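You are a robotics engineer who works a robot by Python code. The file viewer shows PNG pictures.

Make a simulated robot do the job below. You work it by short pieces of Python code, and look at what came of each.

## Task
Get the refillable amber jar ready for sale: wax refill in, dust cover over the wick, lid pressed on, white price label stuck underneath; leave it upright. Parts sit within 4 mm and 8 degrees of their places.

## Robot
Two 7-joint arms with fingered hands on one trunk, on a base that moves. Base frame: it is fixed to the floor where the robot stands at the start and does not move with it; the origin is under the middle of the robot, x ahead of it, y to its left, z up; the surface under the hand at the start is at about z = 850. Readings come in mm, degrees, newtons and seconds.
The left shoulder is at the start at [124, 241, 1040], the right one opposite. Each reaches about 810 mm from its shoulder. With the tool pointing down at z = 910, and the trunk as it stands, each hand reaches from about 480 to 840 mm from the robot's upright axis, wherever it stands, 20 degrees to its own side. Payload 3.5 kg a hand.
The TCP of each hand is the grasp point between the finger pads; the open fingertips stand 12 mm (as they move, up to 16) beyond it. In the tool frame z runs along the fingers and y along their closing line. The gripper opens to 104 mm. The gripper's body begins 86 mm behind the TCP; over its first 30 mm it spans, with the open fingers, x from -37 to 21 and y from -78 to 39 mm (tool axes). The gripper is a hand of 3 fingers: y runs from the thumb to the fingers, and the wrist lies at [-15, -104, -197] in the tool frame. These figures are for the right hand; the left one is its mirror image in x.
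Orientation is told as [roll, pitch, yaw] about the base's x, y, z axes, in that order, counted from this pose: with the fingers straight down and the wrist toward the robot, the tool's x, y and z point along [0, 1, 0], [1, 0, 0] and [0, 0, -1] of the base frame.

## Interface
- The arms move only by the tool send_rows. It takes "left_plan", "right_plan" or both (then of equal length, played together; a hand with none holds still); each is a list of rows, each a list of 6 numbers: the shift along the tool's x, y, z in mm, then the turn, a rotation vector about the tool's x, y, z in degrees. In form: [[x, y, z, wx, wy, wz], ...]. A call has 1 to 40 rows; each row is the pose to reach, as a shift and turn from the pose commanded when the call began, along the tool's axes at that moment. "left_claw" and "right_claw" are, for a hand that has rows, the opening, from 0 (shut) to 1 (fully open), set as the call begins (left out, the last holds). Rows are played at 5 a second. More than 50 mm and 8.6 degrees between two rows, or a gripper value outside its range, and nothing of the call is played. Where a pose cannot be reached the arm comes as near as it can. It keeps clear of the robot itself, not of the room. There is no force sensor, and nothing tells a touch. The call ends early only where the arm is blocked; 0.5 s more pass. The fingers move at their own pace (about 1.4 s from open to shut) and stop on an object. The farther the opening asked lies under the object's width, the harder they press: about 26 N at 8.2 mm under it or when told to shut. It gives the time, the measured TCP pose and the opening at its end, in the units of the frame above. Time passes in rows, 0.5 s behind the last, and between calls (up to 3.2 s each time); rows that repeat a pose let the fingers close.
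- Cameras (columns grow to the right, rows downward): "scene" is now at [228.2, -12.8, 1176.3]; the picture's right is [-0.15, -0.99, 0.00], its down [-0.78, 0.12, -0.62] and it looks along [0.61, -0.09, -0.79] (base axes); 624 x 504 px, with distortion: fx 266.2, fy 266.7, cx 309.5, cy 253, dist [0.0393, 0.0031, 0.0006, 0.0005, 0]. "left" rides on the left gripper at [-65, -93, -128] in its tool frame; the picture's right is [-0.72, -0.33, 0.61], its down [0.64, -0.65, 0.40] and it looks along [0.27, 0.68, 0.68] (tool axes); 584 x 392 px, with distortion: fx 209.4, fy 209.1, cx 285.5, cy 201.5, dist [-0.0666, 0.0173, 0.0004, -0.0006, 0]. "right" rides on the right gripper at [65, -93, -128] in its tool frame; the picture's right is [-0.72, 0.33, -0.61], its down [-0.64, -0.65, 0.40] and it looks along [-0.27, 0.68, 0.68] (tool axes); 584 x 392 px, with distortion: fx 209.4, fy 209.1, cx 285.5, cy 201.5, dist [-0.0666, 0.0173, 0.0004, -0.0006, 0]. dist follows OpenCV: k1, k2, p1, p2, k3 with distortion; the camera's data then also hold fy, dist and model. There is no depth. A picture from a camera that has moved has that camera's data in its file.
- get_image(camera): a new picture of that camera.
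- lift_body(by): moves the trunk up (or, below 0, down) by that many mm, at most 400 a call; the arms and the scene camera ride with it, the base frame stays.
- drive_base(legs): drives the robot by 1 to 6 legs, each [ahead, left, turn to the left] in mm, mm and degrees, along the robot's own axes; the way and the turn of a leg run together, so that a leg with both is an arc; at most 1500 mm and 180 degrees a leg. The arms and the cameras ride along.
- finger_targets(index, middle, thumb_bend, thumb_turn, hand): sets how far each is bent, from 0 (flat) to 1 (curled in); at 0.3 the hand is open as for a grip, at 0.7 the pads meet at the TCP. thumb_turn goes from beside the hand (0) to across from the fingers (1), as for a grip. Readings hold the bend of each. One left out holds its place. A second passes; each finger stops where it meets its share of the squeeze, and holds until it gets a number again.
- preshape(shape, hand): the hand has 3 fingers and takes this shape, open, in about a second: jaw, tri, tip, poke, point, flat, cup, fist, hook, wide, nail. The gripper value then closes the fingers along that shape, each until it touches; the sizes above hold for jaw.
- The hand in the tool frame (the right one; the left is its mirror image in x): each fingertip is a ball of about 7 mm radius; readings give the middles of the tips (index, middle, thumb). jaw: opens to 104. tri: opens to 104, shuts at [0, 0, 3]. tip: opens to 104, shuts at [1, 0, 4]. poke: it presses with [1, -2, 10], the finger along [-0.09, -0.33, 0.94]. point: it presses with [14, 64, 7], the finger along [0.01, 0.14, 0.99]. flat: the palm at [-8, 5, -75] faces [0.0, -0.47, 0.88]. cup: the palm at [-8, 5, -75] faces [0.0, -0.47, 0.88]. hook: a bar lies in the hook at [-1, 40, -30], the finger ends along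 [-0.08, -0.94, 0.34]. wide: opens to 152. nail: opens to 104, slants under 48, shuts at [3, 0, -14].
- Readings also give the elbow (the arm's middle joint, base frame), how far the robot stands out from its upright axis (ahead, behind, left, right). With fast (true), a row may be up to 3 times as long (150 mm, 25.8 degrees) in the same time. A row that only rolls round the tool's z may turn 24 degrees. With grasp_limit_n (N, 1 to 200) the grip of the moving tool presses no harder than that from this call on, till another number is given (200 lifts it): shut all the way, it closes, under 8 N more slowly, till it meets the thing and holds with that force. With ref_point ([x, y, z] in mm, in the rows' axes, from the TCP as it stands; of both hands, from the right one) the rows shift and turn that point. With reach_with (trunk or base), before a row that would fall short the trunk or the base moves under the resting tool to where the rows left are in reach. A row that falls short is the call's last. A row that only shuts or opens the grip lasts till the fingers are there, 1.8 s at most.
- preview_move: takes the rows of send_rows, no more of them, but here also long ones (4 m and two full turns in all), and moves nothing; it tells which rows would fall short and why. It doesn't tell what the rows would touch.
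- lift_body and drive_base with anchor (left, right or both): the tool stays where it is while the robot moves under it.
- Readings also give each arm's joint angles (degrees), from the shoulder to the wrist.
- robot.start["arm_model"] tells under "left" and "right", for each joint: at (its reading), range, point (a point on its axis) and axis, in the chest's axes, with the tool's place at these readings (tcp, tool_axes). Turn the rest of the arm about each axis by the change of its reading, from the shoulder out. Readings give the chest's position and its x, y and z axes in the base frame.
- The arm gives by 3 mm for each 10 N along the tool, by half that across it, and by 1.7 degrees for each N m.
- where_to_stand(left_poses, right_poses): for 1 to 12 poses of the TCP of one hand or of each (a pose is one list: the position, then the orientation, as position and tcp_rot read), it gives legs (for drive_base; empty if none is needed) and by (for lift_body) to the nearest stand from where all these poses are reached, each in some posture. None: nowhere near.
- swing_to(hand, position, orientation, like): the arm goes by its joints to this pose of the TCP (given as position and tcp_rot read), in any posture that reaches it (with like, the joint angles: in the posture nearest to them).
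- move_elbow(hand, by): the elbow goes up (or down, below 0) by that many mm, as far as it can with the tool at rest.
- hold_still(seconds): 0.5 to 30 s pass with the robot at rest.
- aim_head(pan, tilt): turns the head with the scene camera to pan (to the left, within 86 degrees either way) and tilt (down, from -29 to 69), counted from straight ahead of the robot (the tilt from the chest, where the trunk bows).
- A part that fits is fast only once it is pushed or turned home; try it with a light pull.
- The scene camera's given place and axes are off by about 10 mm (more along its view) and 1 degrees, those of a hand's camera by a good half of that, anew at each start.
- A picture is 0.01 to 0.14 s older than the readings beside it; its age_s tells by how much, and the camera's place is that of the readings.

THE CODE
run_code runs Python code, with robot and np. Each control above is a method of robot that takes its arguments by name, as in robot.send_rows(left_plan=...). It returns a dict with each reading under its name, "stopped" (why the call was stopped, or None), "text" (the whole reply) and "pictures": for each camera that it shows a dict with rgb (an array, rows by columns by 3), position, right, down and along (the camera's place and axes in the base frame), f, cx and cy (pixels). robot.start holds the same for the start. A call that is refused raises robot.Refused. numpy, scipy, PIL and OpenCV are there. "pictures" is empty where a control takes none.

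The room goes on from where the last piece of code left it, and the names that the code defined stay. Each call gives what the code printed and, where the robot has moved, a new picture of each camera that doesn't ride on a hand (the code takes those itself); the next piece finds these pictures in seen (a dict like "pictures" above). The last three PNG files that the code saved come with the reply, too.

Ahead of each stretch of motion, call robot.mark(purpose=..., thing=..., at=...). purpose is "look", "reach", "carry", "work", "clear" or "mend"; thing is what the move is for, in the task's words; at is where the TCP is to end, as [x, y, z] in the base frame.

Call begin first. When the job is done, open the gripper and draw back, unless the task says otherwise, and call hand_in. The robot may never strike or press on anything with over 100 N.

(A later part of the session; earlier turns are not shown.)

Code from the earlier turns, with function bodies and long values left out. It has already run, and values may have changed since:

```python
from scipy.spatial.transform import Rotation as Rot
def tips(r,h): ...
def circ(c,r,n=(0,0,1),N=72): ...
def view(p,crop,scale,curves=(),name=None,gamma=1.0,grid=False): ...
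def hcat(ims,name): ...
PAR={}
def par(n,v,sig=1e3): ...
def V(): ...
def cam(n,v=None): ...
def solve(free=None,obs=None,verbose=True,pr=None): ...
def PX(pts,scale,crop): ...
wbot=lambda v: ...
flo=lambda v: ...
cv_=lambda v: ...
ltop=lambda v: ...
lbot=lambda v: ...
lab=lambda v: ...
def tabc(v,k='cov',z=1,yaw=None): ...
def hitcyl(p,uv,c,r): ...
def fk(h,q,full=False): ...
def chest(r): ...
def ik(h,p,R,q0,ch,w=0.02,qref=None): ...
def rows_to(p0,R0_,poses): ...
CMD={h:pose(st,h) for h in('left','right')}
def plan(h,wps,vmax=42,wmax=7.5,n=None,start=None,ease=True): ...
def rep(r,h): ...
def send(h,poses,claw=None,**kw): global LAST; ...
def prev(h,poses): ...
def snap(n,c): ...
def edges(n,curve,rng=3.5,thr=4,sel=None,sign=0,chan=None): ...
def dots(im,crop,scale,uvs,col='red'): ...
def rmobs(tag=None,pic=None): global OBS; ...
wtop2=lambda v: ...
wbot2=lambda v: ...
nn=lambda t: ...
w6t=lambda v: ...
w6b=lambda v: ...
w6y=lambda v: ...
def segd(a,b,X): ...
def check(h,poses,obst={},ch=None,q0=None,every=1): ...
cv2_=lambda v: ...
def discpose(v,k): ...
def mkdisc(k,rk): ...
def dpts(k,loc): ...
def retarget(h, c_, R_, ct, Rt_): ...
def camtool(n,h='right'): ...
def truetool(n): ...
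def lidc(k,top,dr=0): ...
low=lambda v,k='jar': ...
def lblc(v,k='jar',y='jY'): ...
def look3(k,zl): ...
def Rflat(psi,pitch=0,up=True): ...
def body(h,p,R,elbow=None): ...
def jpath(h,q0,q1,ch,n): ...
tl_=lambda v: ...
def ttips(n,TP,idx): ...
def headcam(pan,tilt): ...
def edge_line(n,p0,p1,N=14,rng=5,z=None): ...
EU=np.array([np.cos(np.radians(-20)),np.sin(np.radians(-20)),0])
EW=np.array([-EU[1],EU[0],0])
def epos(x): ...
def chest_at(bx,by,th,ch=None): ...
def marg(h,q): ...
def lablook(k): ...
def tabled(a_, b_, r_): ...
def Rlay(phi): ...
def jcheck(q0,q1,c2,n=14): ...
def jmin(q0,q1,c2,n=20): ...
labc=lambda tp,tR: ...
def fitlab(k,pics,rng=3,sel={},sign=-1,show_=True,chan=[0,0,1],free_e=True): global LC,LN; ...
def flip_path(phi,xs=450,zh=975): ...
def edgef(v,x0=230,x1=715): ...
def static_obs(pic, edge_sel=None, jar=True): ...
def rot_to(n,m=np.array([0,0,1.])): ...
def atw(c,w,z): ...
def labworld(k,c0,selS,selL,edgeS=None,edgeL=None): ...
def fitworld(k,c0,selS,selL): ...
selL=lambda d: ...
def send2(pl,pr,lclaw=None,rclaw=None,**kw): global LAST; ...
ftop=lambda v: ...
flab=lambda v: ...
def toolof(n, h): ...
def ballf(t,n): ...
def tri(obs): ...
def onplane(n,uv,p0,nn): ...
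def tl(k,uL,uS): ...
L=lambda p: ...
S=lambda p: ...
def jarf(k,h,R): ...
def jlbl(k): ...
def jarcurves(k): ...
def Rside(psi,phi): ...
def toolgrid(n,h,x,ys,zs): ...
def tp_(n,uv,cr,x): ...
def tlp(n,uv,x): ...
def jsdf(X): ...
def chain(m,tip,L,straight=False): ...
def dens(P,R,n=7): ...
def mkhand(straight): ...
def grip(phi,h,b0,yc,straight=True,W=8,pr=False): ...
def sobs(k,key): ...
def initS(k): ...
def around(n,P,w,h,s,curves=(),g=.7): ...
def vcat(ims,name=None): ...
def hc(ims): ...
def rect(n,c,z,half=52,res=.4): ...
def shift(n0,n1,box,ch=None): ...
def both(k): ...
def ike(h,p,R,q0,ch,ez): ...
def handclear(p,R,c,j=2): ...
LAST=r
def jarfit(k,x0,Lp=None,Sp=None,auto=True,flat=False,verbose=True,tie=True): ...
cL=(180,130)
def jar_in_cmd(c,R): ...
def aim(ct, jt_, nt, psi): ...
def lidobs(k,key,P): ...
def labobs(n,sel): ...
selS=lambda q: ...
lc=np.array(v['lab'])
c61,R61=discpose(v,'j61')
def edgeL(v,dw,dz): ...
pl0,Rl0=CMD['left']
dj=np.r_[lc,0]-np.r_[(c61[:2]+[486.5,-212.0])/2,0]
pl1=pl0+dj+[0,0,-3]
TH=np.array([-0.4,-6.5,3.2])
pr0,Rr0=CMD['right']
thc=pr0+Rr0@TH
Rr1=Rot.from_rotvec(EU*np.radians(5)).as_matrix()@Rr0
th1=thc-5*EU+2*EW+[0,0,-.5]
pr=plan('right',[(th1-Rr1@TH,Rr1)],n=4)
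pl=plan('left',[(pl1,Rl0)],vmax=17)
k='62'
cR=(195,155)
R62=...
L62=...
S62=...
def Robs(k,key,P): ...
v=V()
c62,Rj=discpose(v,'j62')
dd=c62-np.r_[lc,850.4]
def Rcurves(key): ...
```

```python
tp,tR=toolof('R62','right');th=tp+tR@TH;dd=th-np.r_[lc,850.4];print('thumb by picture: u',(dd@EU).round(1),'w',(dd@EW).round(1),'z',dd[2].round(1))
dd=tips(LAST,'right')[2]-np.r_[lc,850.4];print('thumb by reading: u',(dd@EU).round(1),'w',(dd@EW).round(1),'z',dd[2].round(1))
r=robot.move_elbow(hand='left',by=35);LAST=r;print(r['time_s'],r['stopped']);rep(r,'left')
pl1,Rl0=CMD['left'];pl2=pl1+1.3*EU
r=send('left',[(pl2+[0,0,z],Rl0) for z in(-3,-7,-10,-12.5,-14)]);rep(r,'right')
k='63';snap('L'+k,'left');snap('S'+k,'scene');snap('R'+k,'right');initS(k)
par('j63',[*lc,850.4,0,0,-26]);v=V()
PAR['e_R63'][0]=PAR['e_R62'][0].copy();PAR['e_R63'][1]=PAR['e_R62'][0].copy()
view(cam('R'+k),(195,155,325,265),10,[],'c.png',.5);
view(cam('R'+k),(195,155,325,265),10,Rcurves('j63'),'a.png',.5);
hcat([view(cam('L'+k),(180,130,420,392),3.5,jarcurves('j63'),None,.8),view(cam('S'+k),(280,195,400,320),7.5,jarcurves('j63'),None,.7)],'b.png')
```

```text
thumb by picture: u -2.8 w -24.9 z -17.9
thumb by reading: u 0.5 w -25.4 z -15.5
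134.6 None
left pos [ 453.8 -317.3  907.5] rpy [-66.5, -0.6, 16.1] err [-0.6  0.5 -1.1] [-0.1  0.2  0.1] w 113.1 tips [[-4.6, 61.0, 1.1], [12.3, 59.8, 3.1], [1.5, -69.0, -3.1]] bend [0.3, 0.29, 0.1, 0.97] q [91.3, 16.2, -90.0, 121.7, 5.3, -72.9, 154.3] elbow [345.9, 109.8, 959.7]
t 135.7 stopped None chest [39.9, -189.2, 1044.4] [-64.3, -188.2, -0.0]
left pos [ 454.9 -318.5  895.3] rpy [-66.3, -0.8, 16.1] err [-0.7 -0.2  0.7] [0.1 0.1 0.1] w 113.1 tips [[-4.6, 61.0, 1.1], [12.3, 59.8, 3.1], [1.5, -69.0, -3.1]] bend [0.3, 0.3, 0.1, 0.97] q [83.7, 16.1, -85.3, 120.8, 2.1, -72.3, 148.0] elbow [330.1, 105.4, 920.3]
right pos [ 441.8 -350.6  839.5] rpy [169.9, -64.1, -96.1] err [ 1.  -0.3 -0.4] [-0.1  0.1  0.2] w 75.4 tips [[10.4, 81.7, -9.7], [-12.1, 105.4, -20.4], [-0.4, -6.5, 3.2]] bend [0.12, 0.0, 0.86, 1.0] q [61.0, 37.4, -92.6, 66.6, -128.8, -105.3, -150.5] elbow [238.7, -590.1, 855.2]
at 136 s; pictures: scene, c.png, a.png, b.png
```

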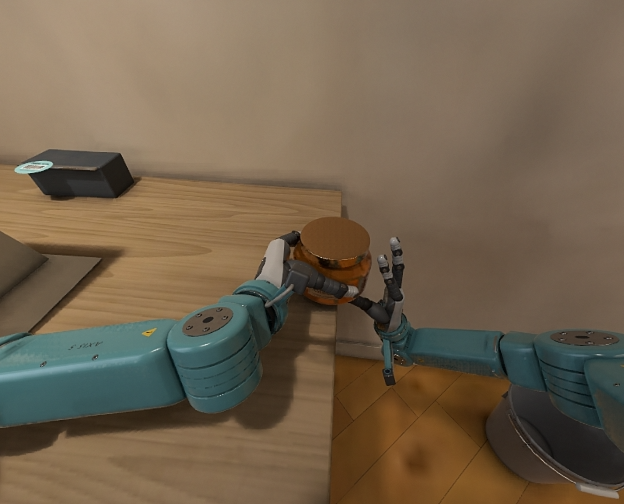

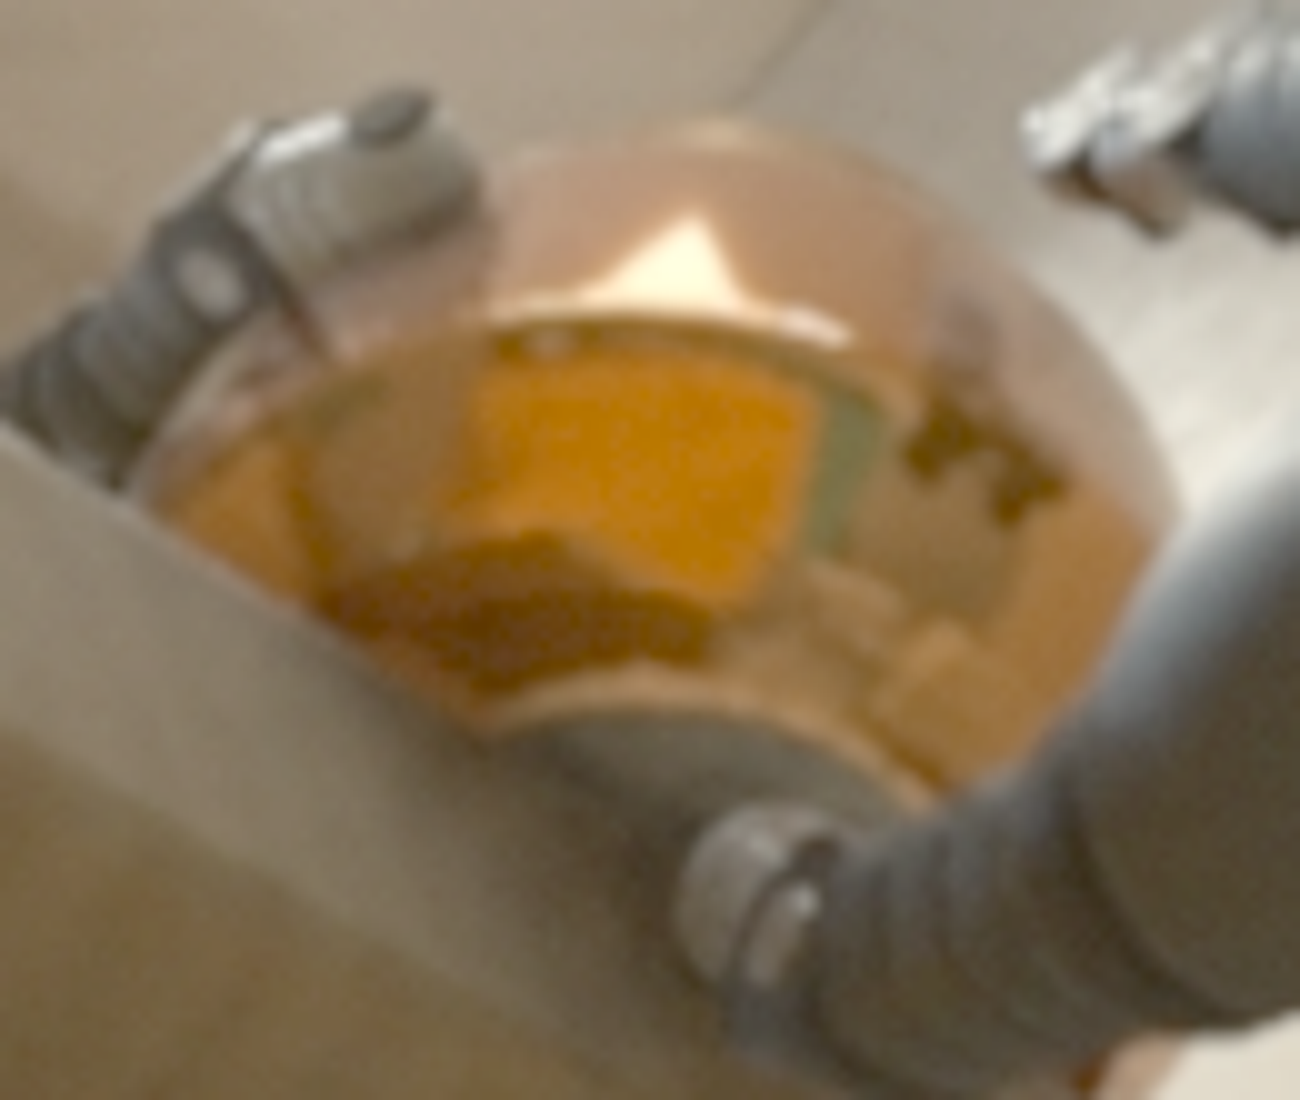

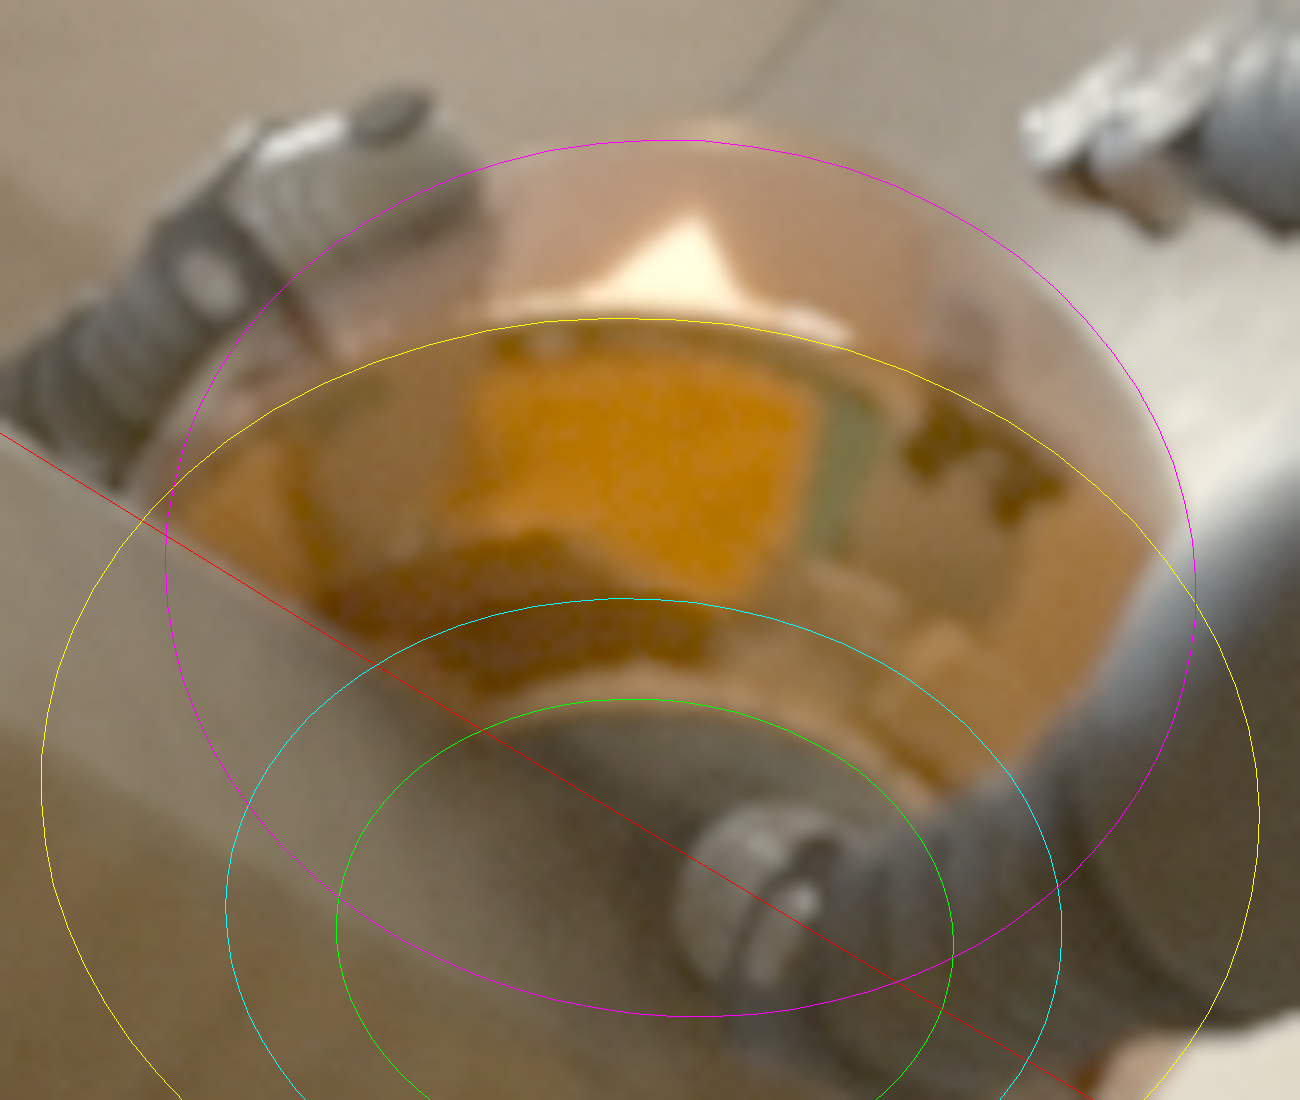

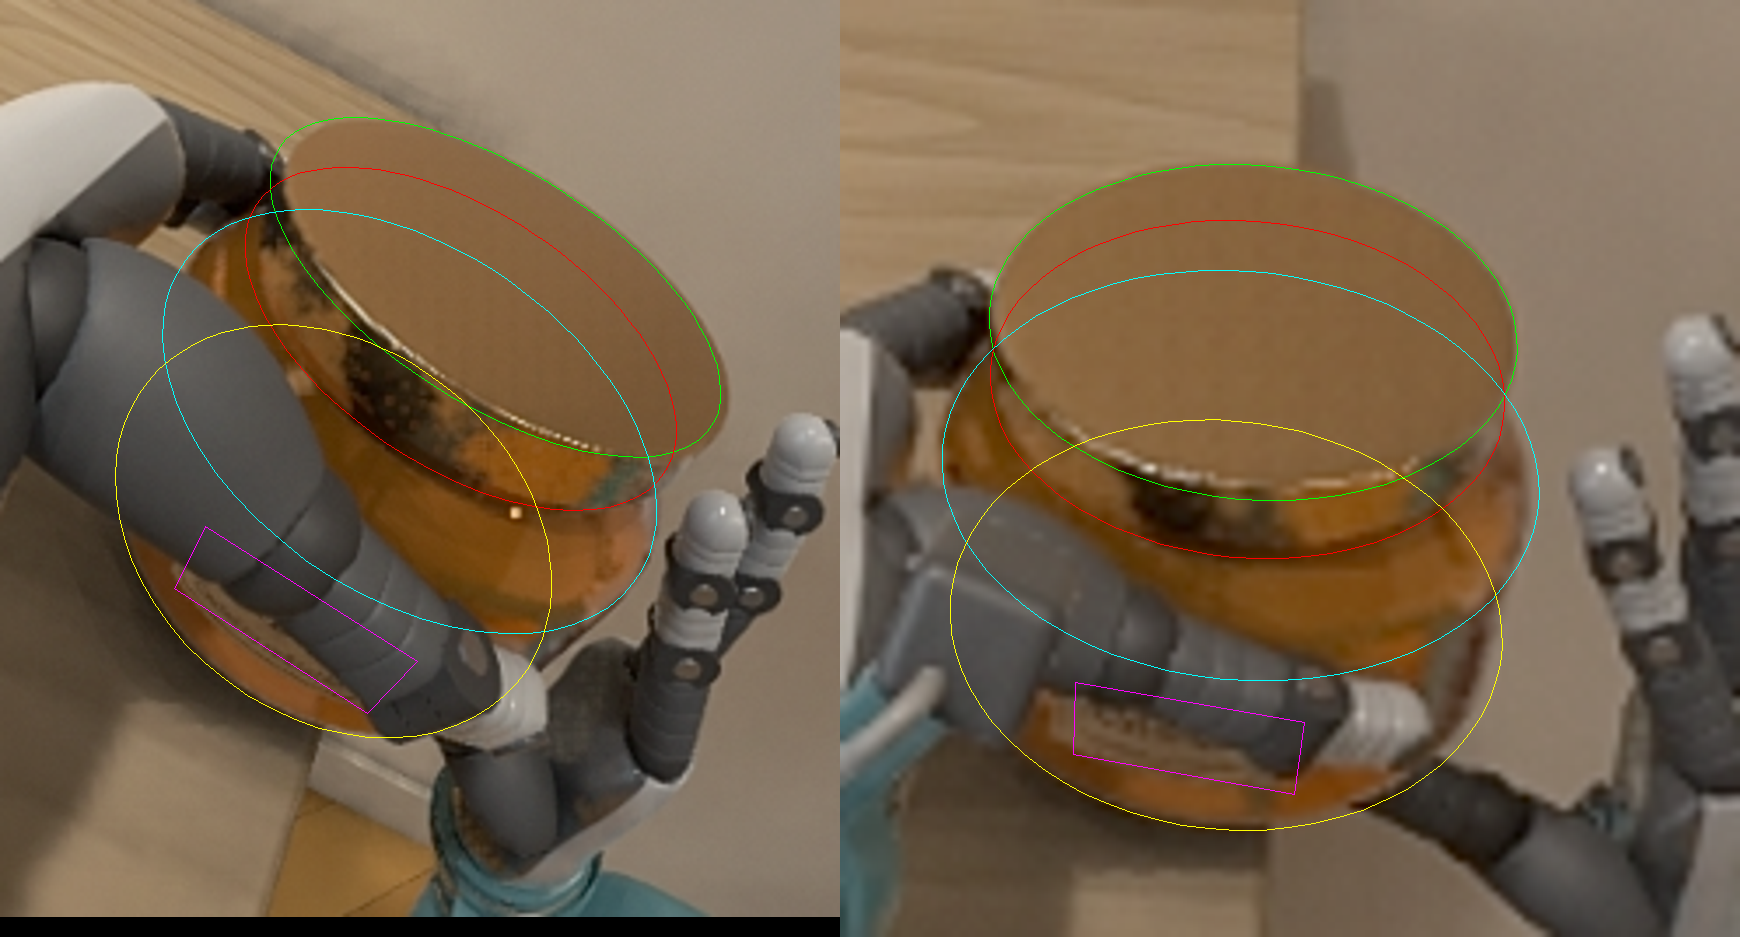

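```python
pr1,Rr1=CMD['right'];pl2=CMD['left'][0]
pp=pr1+2*EW+1.2*EU
robot.mark(purpose='work',thing='white price label',at=list((pp+[0,0,16]).round(0)))
pr=[(pp+[0,0,z],Rr1) for z in(3,6,8.5,10.5,12.5,14.5)]
r=send2([(pl2+[0,0,-.7],Rl0),(pl2+[0,0,-1.5],Rl0)],pr)
k='64';snap('L'+k,'left');snap('S'+k,'scene');snap('R'+k,'right');initS(k)
PAR['e_R'+k][0]=PAR['e_R62'][0].copy();PAR['e_R'+k][1]=PAR['e_R62'][0].copy()
view(cam('R'+k),(195,155,325,265),10,[],'c.png',.5);
view(cam('R'+k),(195,155,325,265),10,Rcurves('j63'),'a.png',.5);
hcat([view(cam('L'+k),(180,130,420,392),3.5,jarcurves('j63'),None,.8),view(cam('S'+k),(280,195,400,320),7.5,jarcurves('j63'),None,.7)],'b.png')
```

```text
t 137.3 stopped None chest [39.9, -189.6, 1044.3]
left pos [ 455.3 -317.8  895.2] rpy [-66.3, -0.8, 16.1] err [-0.3  0.5  2.1] [0.1 0.1 0.1] w 113.0 tips [[-4.6, 61.0, 1.1], [12.3, 59.8, 3.1], [-0.8, -68.3, -3.4]] bend [0.3, 0.3, 0.11, 0.97] q [83.6, 16.2, -85.3, 120.7, 2.1, -72.2, 147.9] elbow [333.1, 111.4, 920.7]
right pos [ 442.5 -351.1  851.9] rpy [169.5, -64.3, -96.0] err [-0.1 -2.3 -2.5] [-0.3  0.3 -0. ] w 77.4 tips [[10.4, 81.7, -9.7], [-12.1, 105.4, -20.4], [0.5, -9.2, 3.0]] bend [0.12, 0.0, 0.84, 1.0] q [60.2, 39.4, -89.2, 70.3, -130.5, -102.1, -150.2] elbow [235.6, -596.3, 854.1]
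at 137 s; pictures: scene, c.png, a.png, b.png
```

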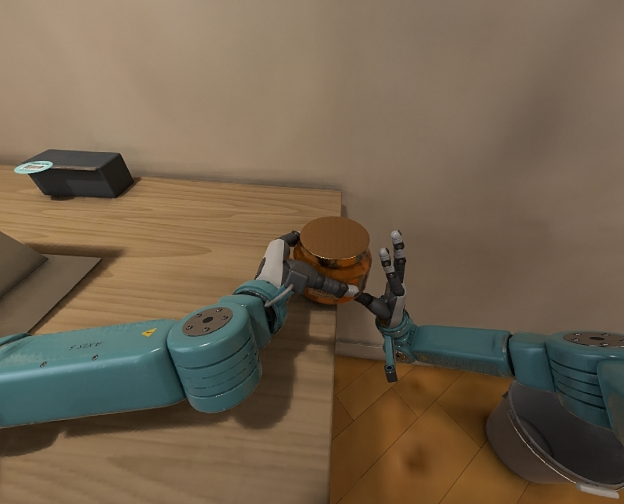

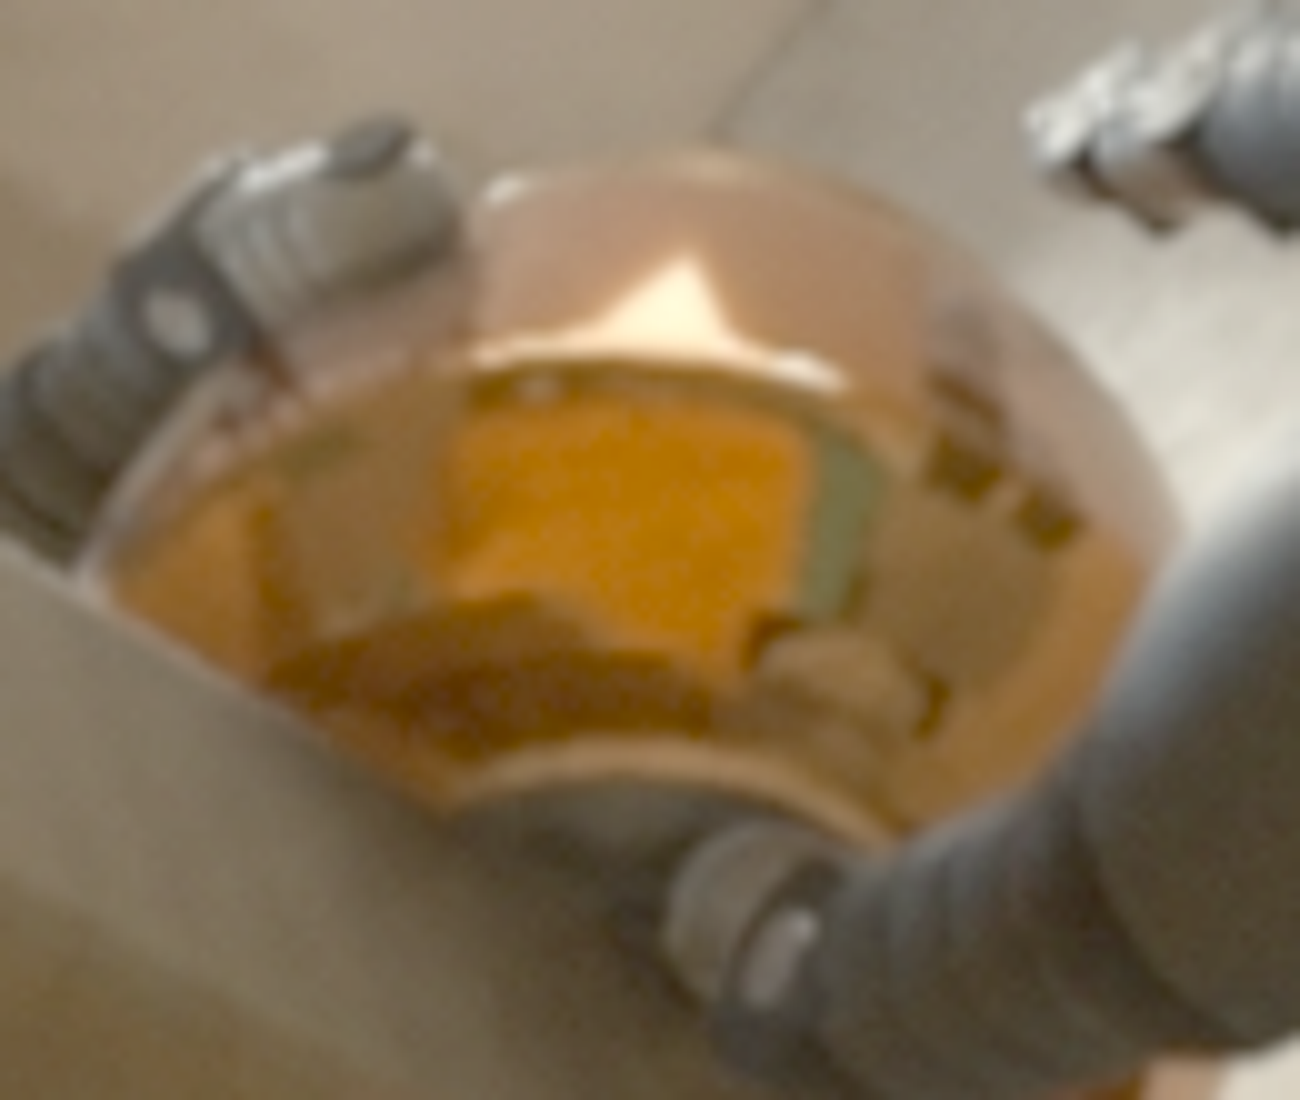

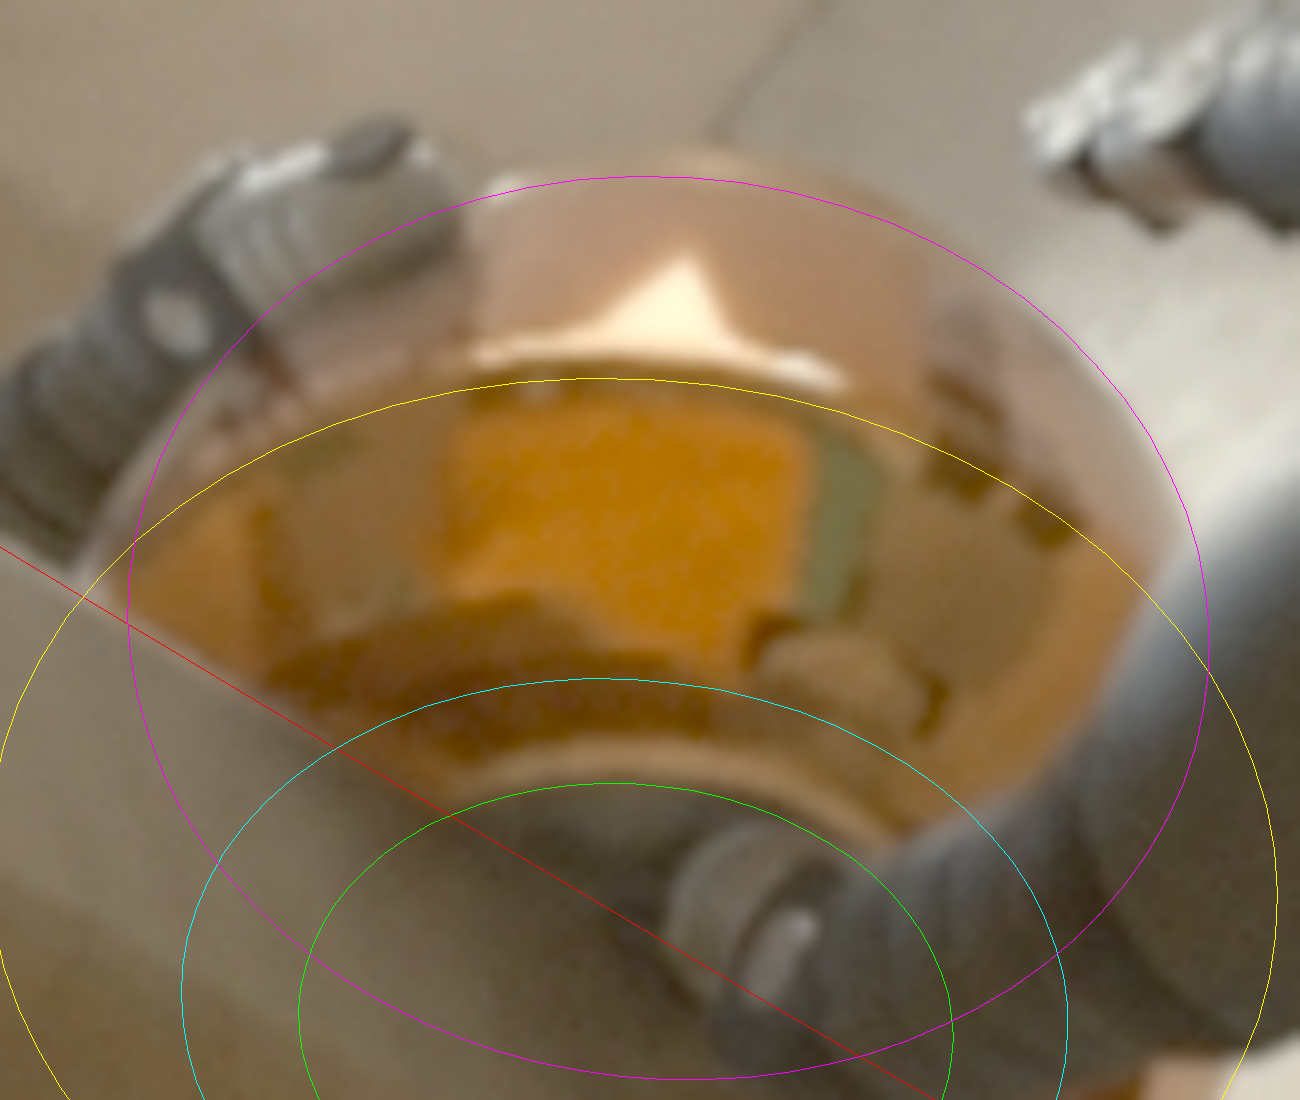

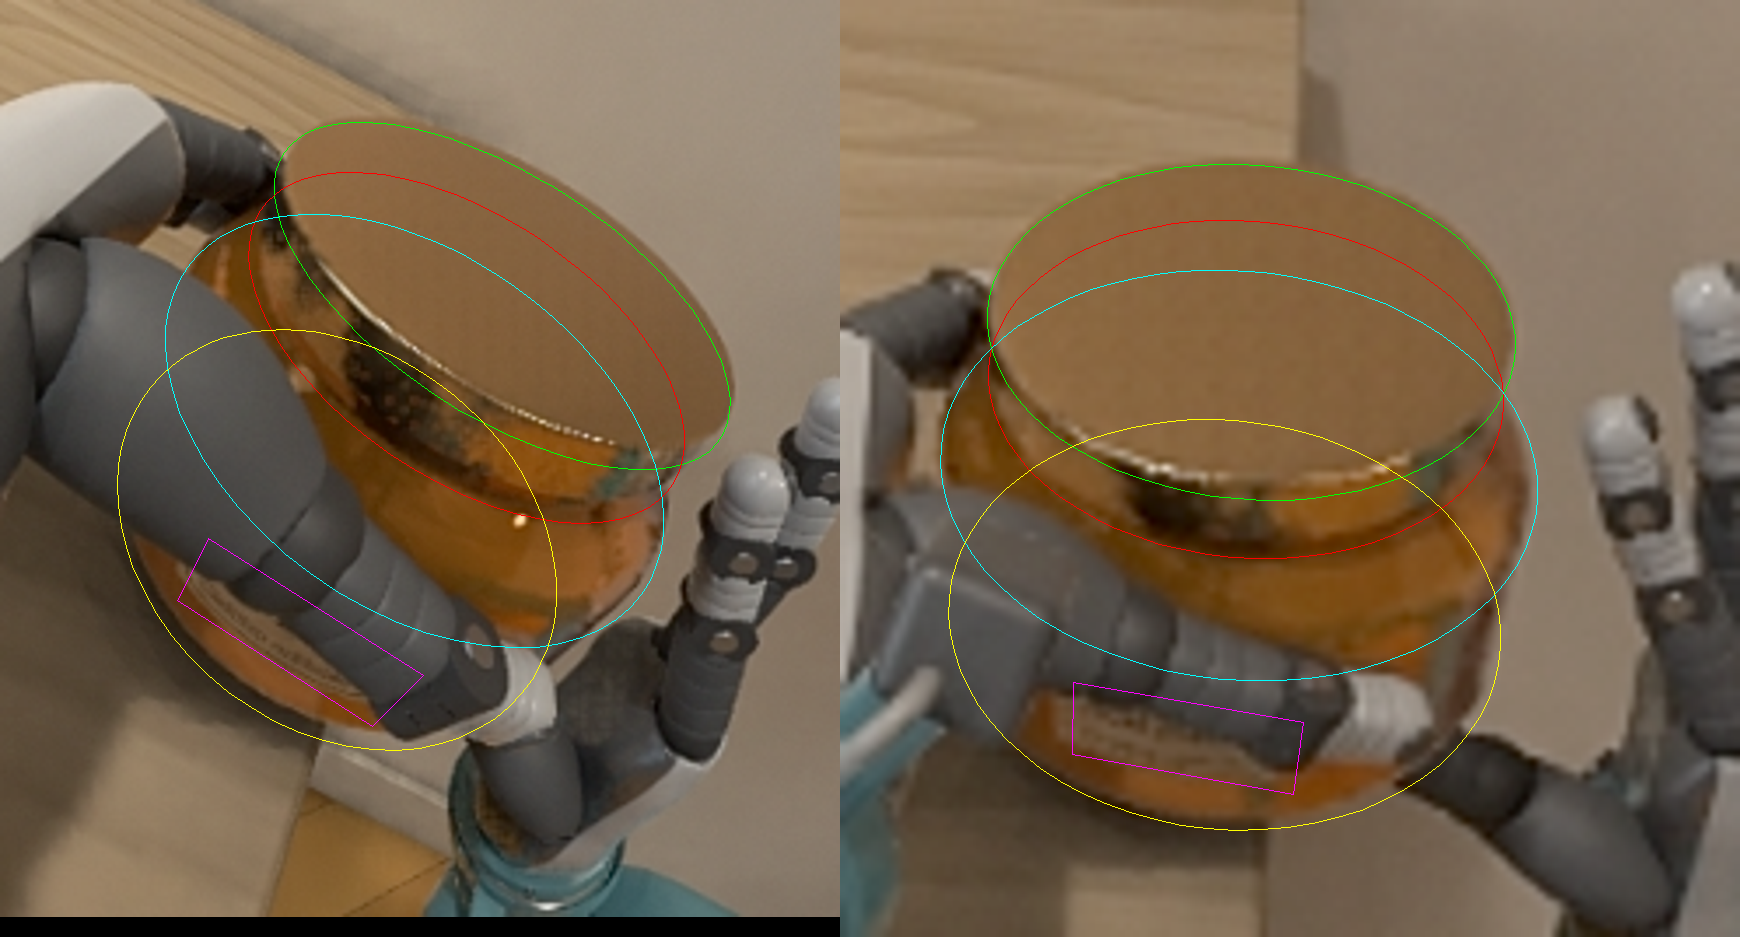

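```python
pr=[(pp-1.0*EW+[0,0,16],Rr1),(pp-1.5*EW+[0,0,17.5],Rr1),(pp-1.5*EW+[0,0,18.5],Rr1)]
r=send2([(pl2+[0,0,-2.2],Rl0),(pl2+[0,0,-2.8],Rl0)],pr)
k='65';snap('L'+k,'left');snap('S'+k,'scene');snap('R'+k,'right');initS(k)
PAR['e_R'+k][0]=PAR['e_R62'][0].copy();PAR['e_R'+k][1]=PAR['e_R62'][0].copy()
hcat([view(cam('R'+k_),(225,210,300,270),11,[circ(np.r_[lc,850.8],28.7)[:0] if False else edgef(V())+EW*(-1.2)+[0,0,-.5]],None,.45) for k_ in('64','65')],'c.png')
view(cam('R'+k),(195,155,325,275),9,Rcurves('j63'),'a.png',.5);
hcat([view(cam('L'+k),(180,130,420,392),3.5,jarcurves('j63'),None,.8),view(cam('S'+k),(280,195,400,320),7.5,jarcurves('j63'),None,.7)],'b.png')
print(tips(r,'right')[2])
```

```text
t 138.1 stopped None chest [40.0, -189.5, 1044.3]
left pos [ 454.8 -317.2  894. ] rpy [-66.4, -0.8, 16.1] err [-0.8  1.1  2.2] [0.1 0.1 0.1] w 112.7 tips [[-4.6, 61.0, 1.1], [11.2, 60.3, 3.3], [-2.2, -68.1, -1.8]] bend [0.3, 0.3, 0.11, 0.96] q [83.5, 16.3, -85.3, 120.9, 1.9, -72.2, 148.0] elbow [331.8, 110.2, 921.7]
right pos [ 441.6 -352.9  854.7] rpy [169.3, -64.3, -95.8] err [-0.5 -2.6 -3.7] [-0.3  0.4  0. ] w 79.2 tips [[10.4, 81.7, -9.7], [-12.1, 105.4, -20.4], [-0.4, -11.4, 2.6]] bend [0.12, 0.0, 0.83, 1.0] q [60.3, 40.1, -89.1, 71.4, -130.5, -101.6, -150.4] elbow [232.3, -601.1, 855.5]
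[ 443.19676387 -345.84639448  845.50342486]
at 138 s; pictures: scene, c.png, a.png, b.png
```

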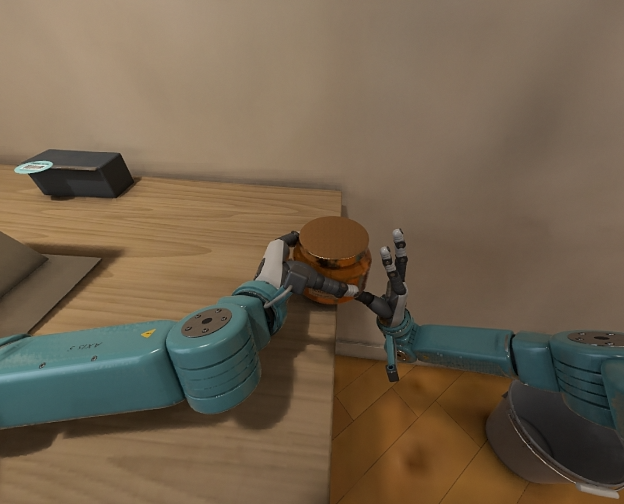

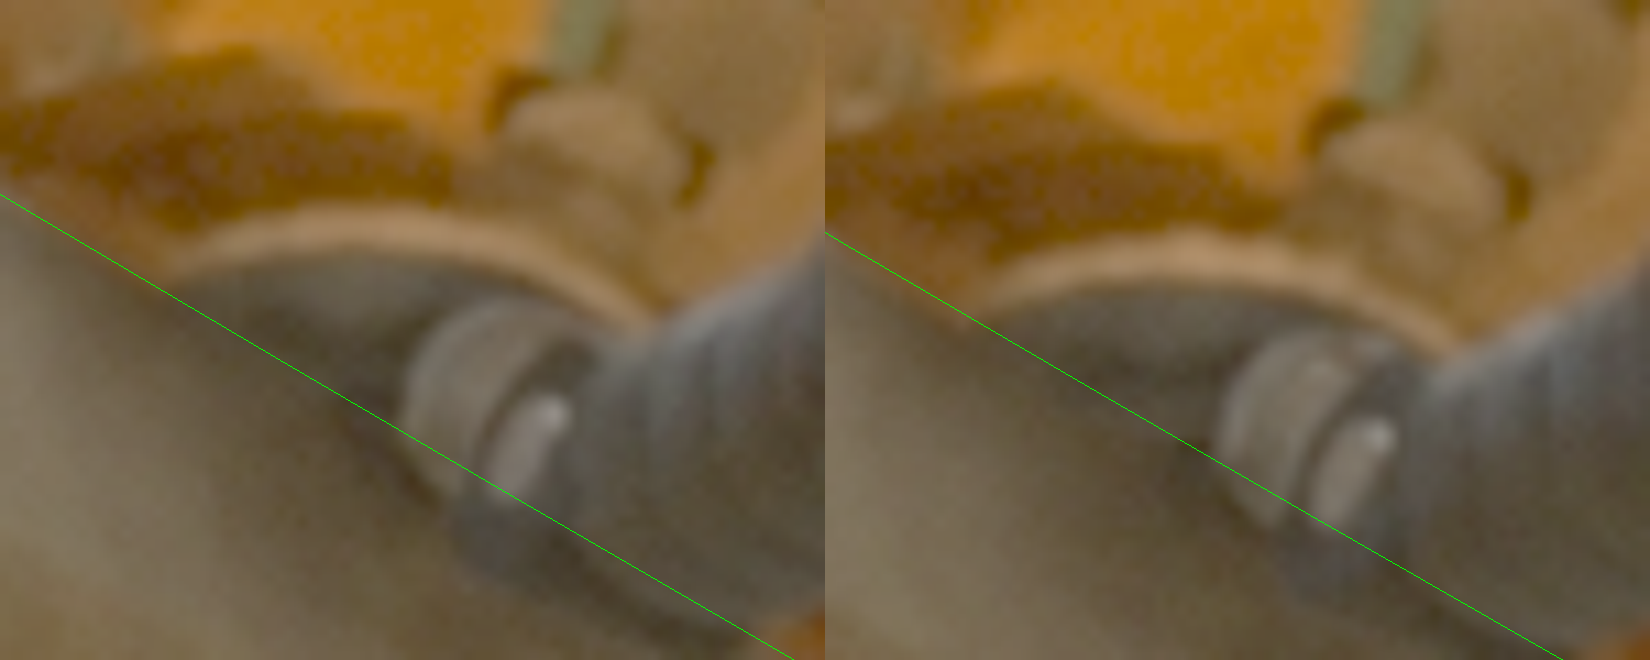

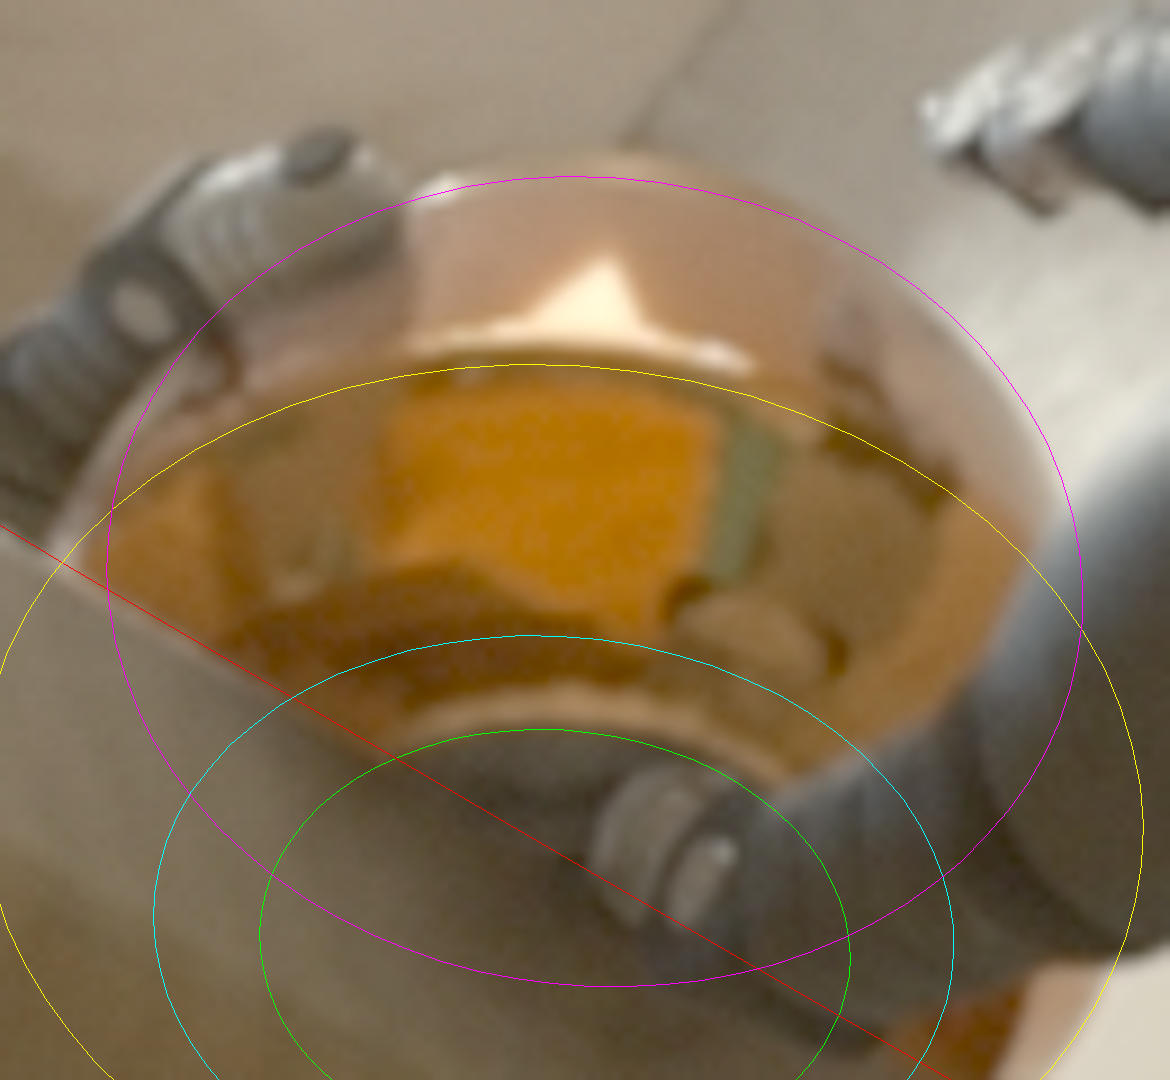

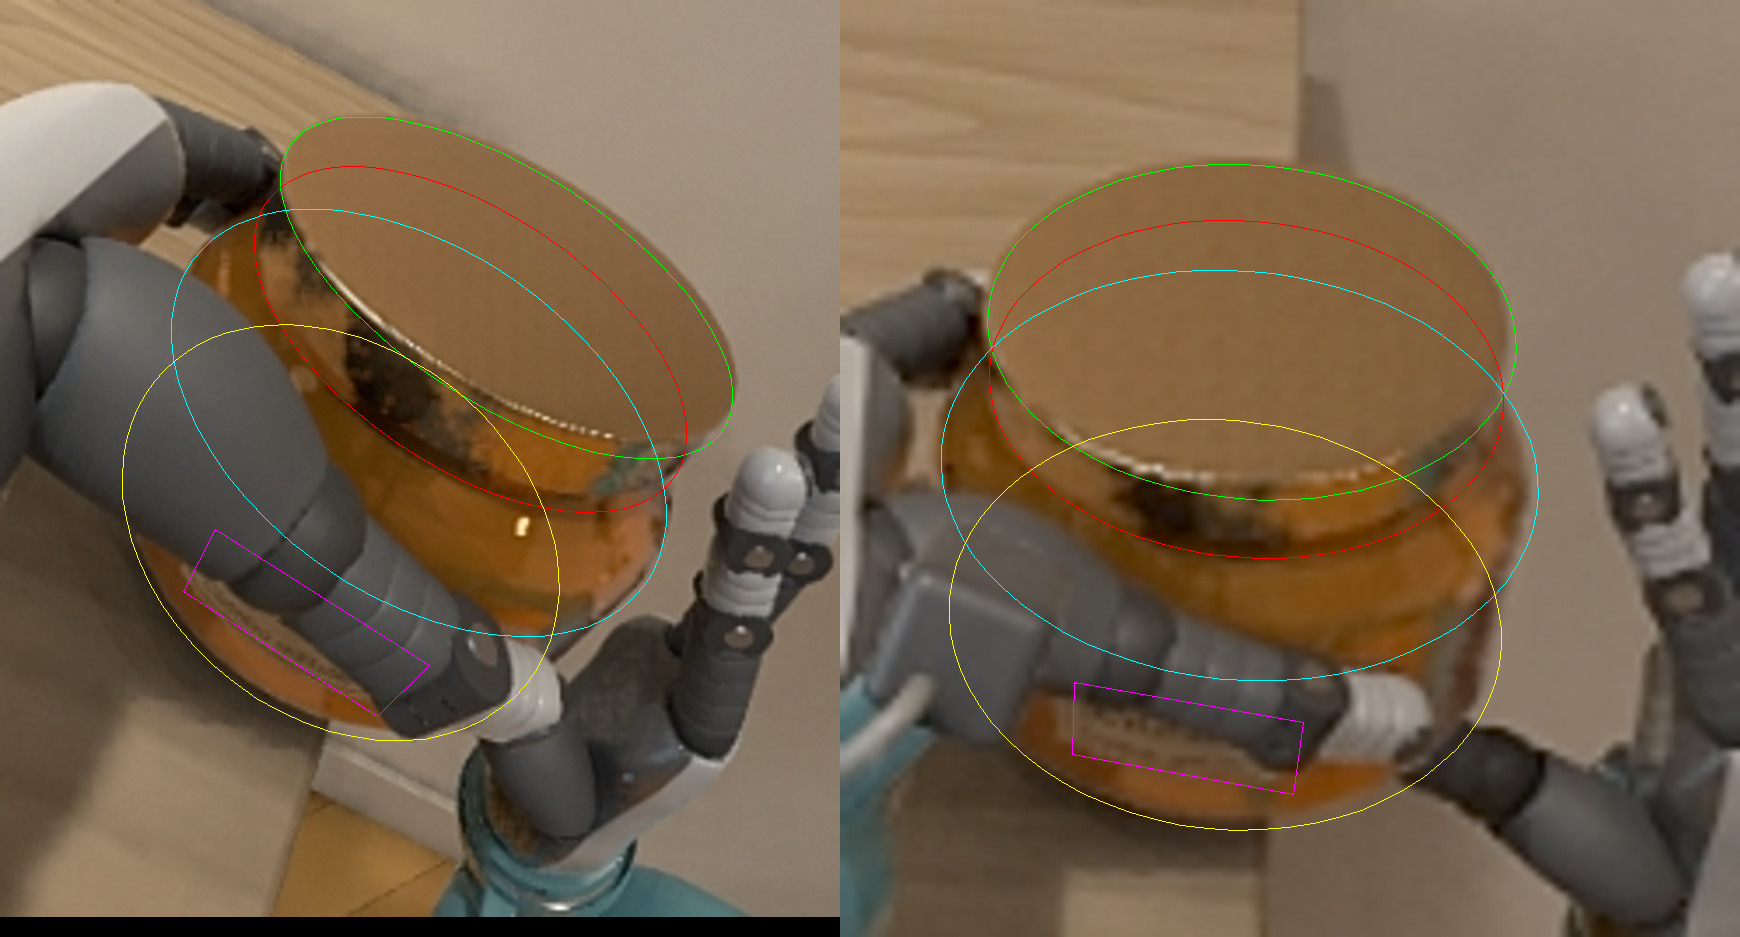

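```python
robot.mark(purpose='carry',thing='amber jar',at=list((pl2+[0,0,10]).round(0)))
pr=[(pp-1.5*EW+[0,0,z],Rr1) for z in(14,9,4,1,0,0,0,0)]
pl=[(pl2+[0,0,z],Rl0) for z in(-1.5,-.3,0,1.5,4,7,9.5,11)]
r=send2(pl,pr)
k='66';snap('L'+k,'left');snap('S'+k,'scene');snap('R'+k,'right');initS(k)
PAR['e_R'+k][0]=PAR['e_R62'][0].copy();PAR['e_R'+k][1]=PAR['e_R62'][0].copy()
par('j66',[*lc,859,0,0,-26])
view(cam('R'+k),(195,155,325,265),10,[],'c.png',.5);
view(cam('R'+k),(195,155,325,265),10,Rcurves('j66'),'a.png',.5);
hcat([view(cam('L'+k),(180,130,420,392),3.5,jarcurves('j66'),None,.8),view(cam('S'+k),(280,195,400,320),7.5,jarcurves('j66'),None,.7)],'b.png')
```

```text
t 140.1 stopped None chest [40.0, -189.3, 1044.3]
left pos [ 455.9 -317.7  904.7] rpy [-66.2, -0.7, 16.1] err [ 0.3  0.6 -0.9] [0.2 0.2 0.1] w 112.4 tips [[-4.6, 61.0, 1.1], [11.2, 60.3, 3.3], [1.9, -67.4, -2.7]] bend [0.3, 0.29, 0.11, 0.98] q [84.4, 15.9, -84.0, 121.3, 3.9, -73.1, 147.0] elbow [335.3, 109.6, 926.7]
right pos [ 444.1 -350.2  839. ] rpy [169.8, -64.0, -96.2] err [ 2.   0.1 -0.9] [0.  0.1 0.1] w 74.8 tips [[10.4, 81.7, -9.7], [-12.1, 105.4, -20.4], [-0.4, -6.3, 2.4]] bend [0.12, 0.0, 0.85, 1.0] q [59.2, 37.2, -88.9, 66.2, -130.8, -104.1, -149.1] elbow [234.6, -588.9, 847.7]
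at 140 s; pictures: scene, c.png, a.png, b.png
```

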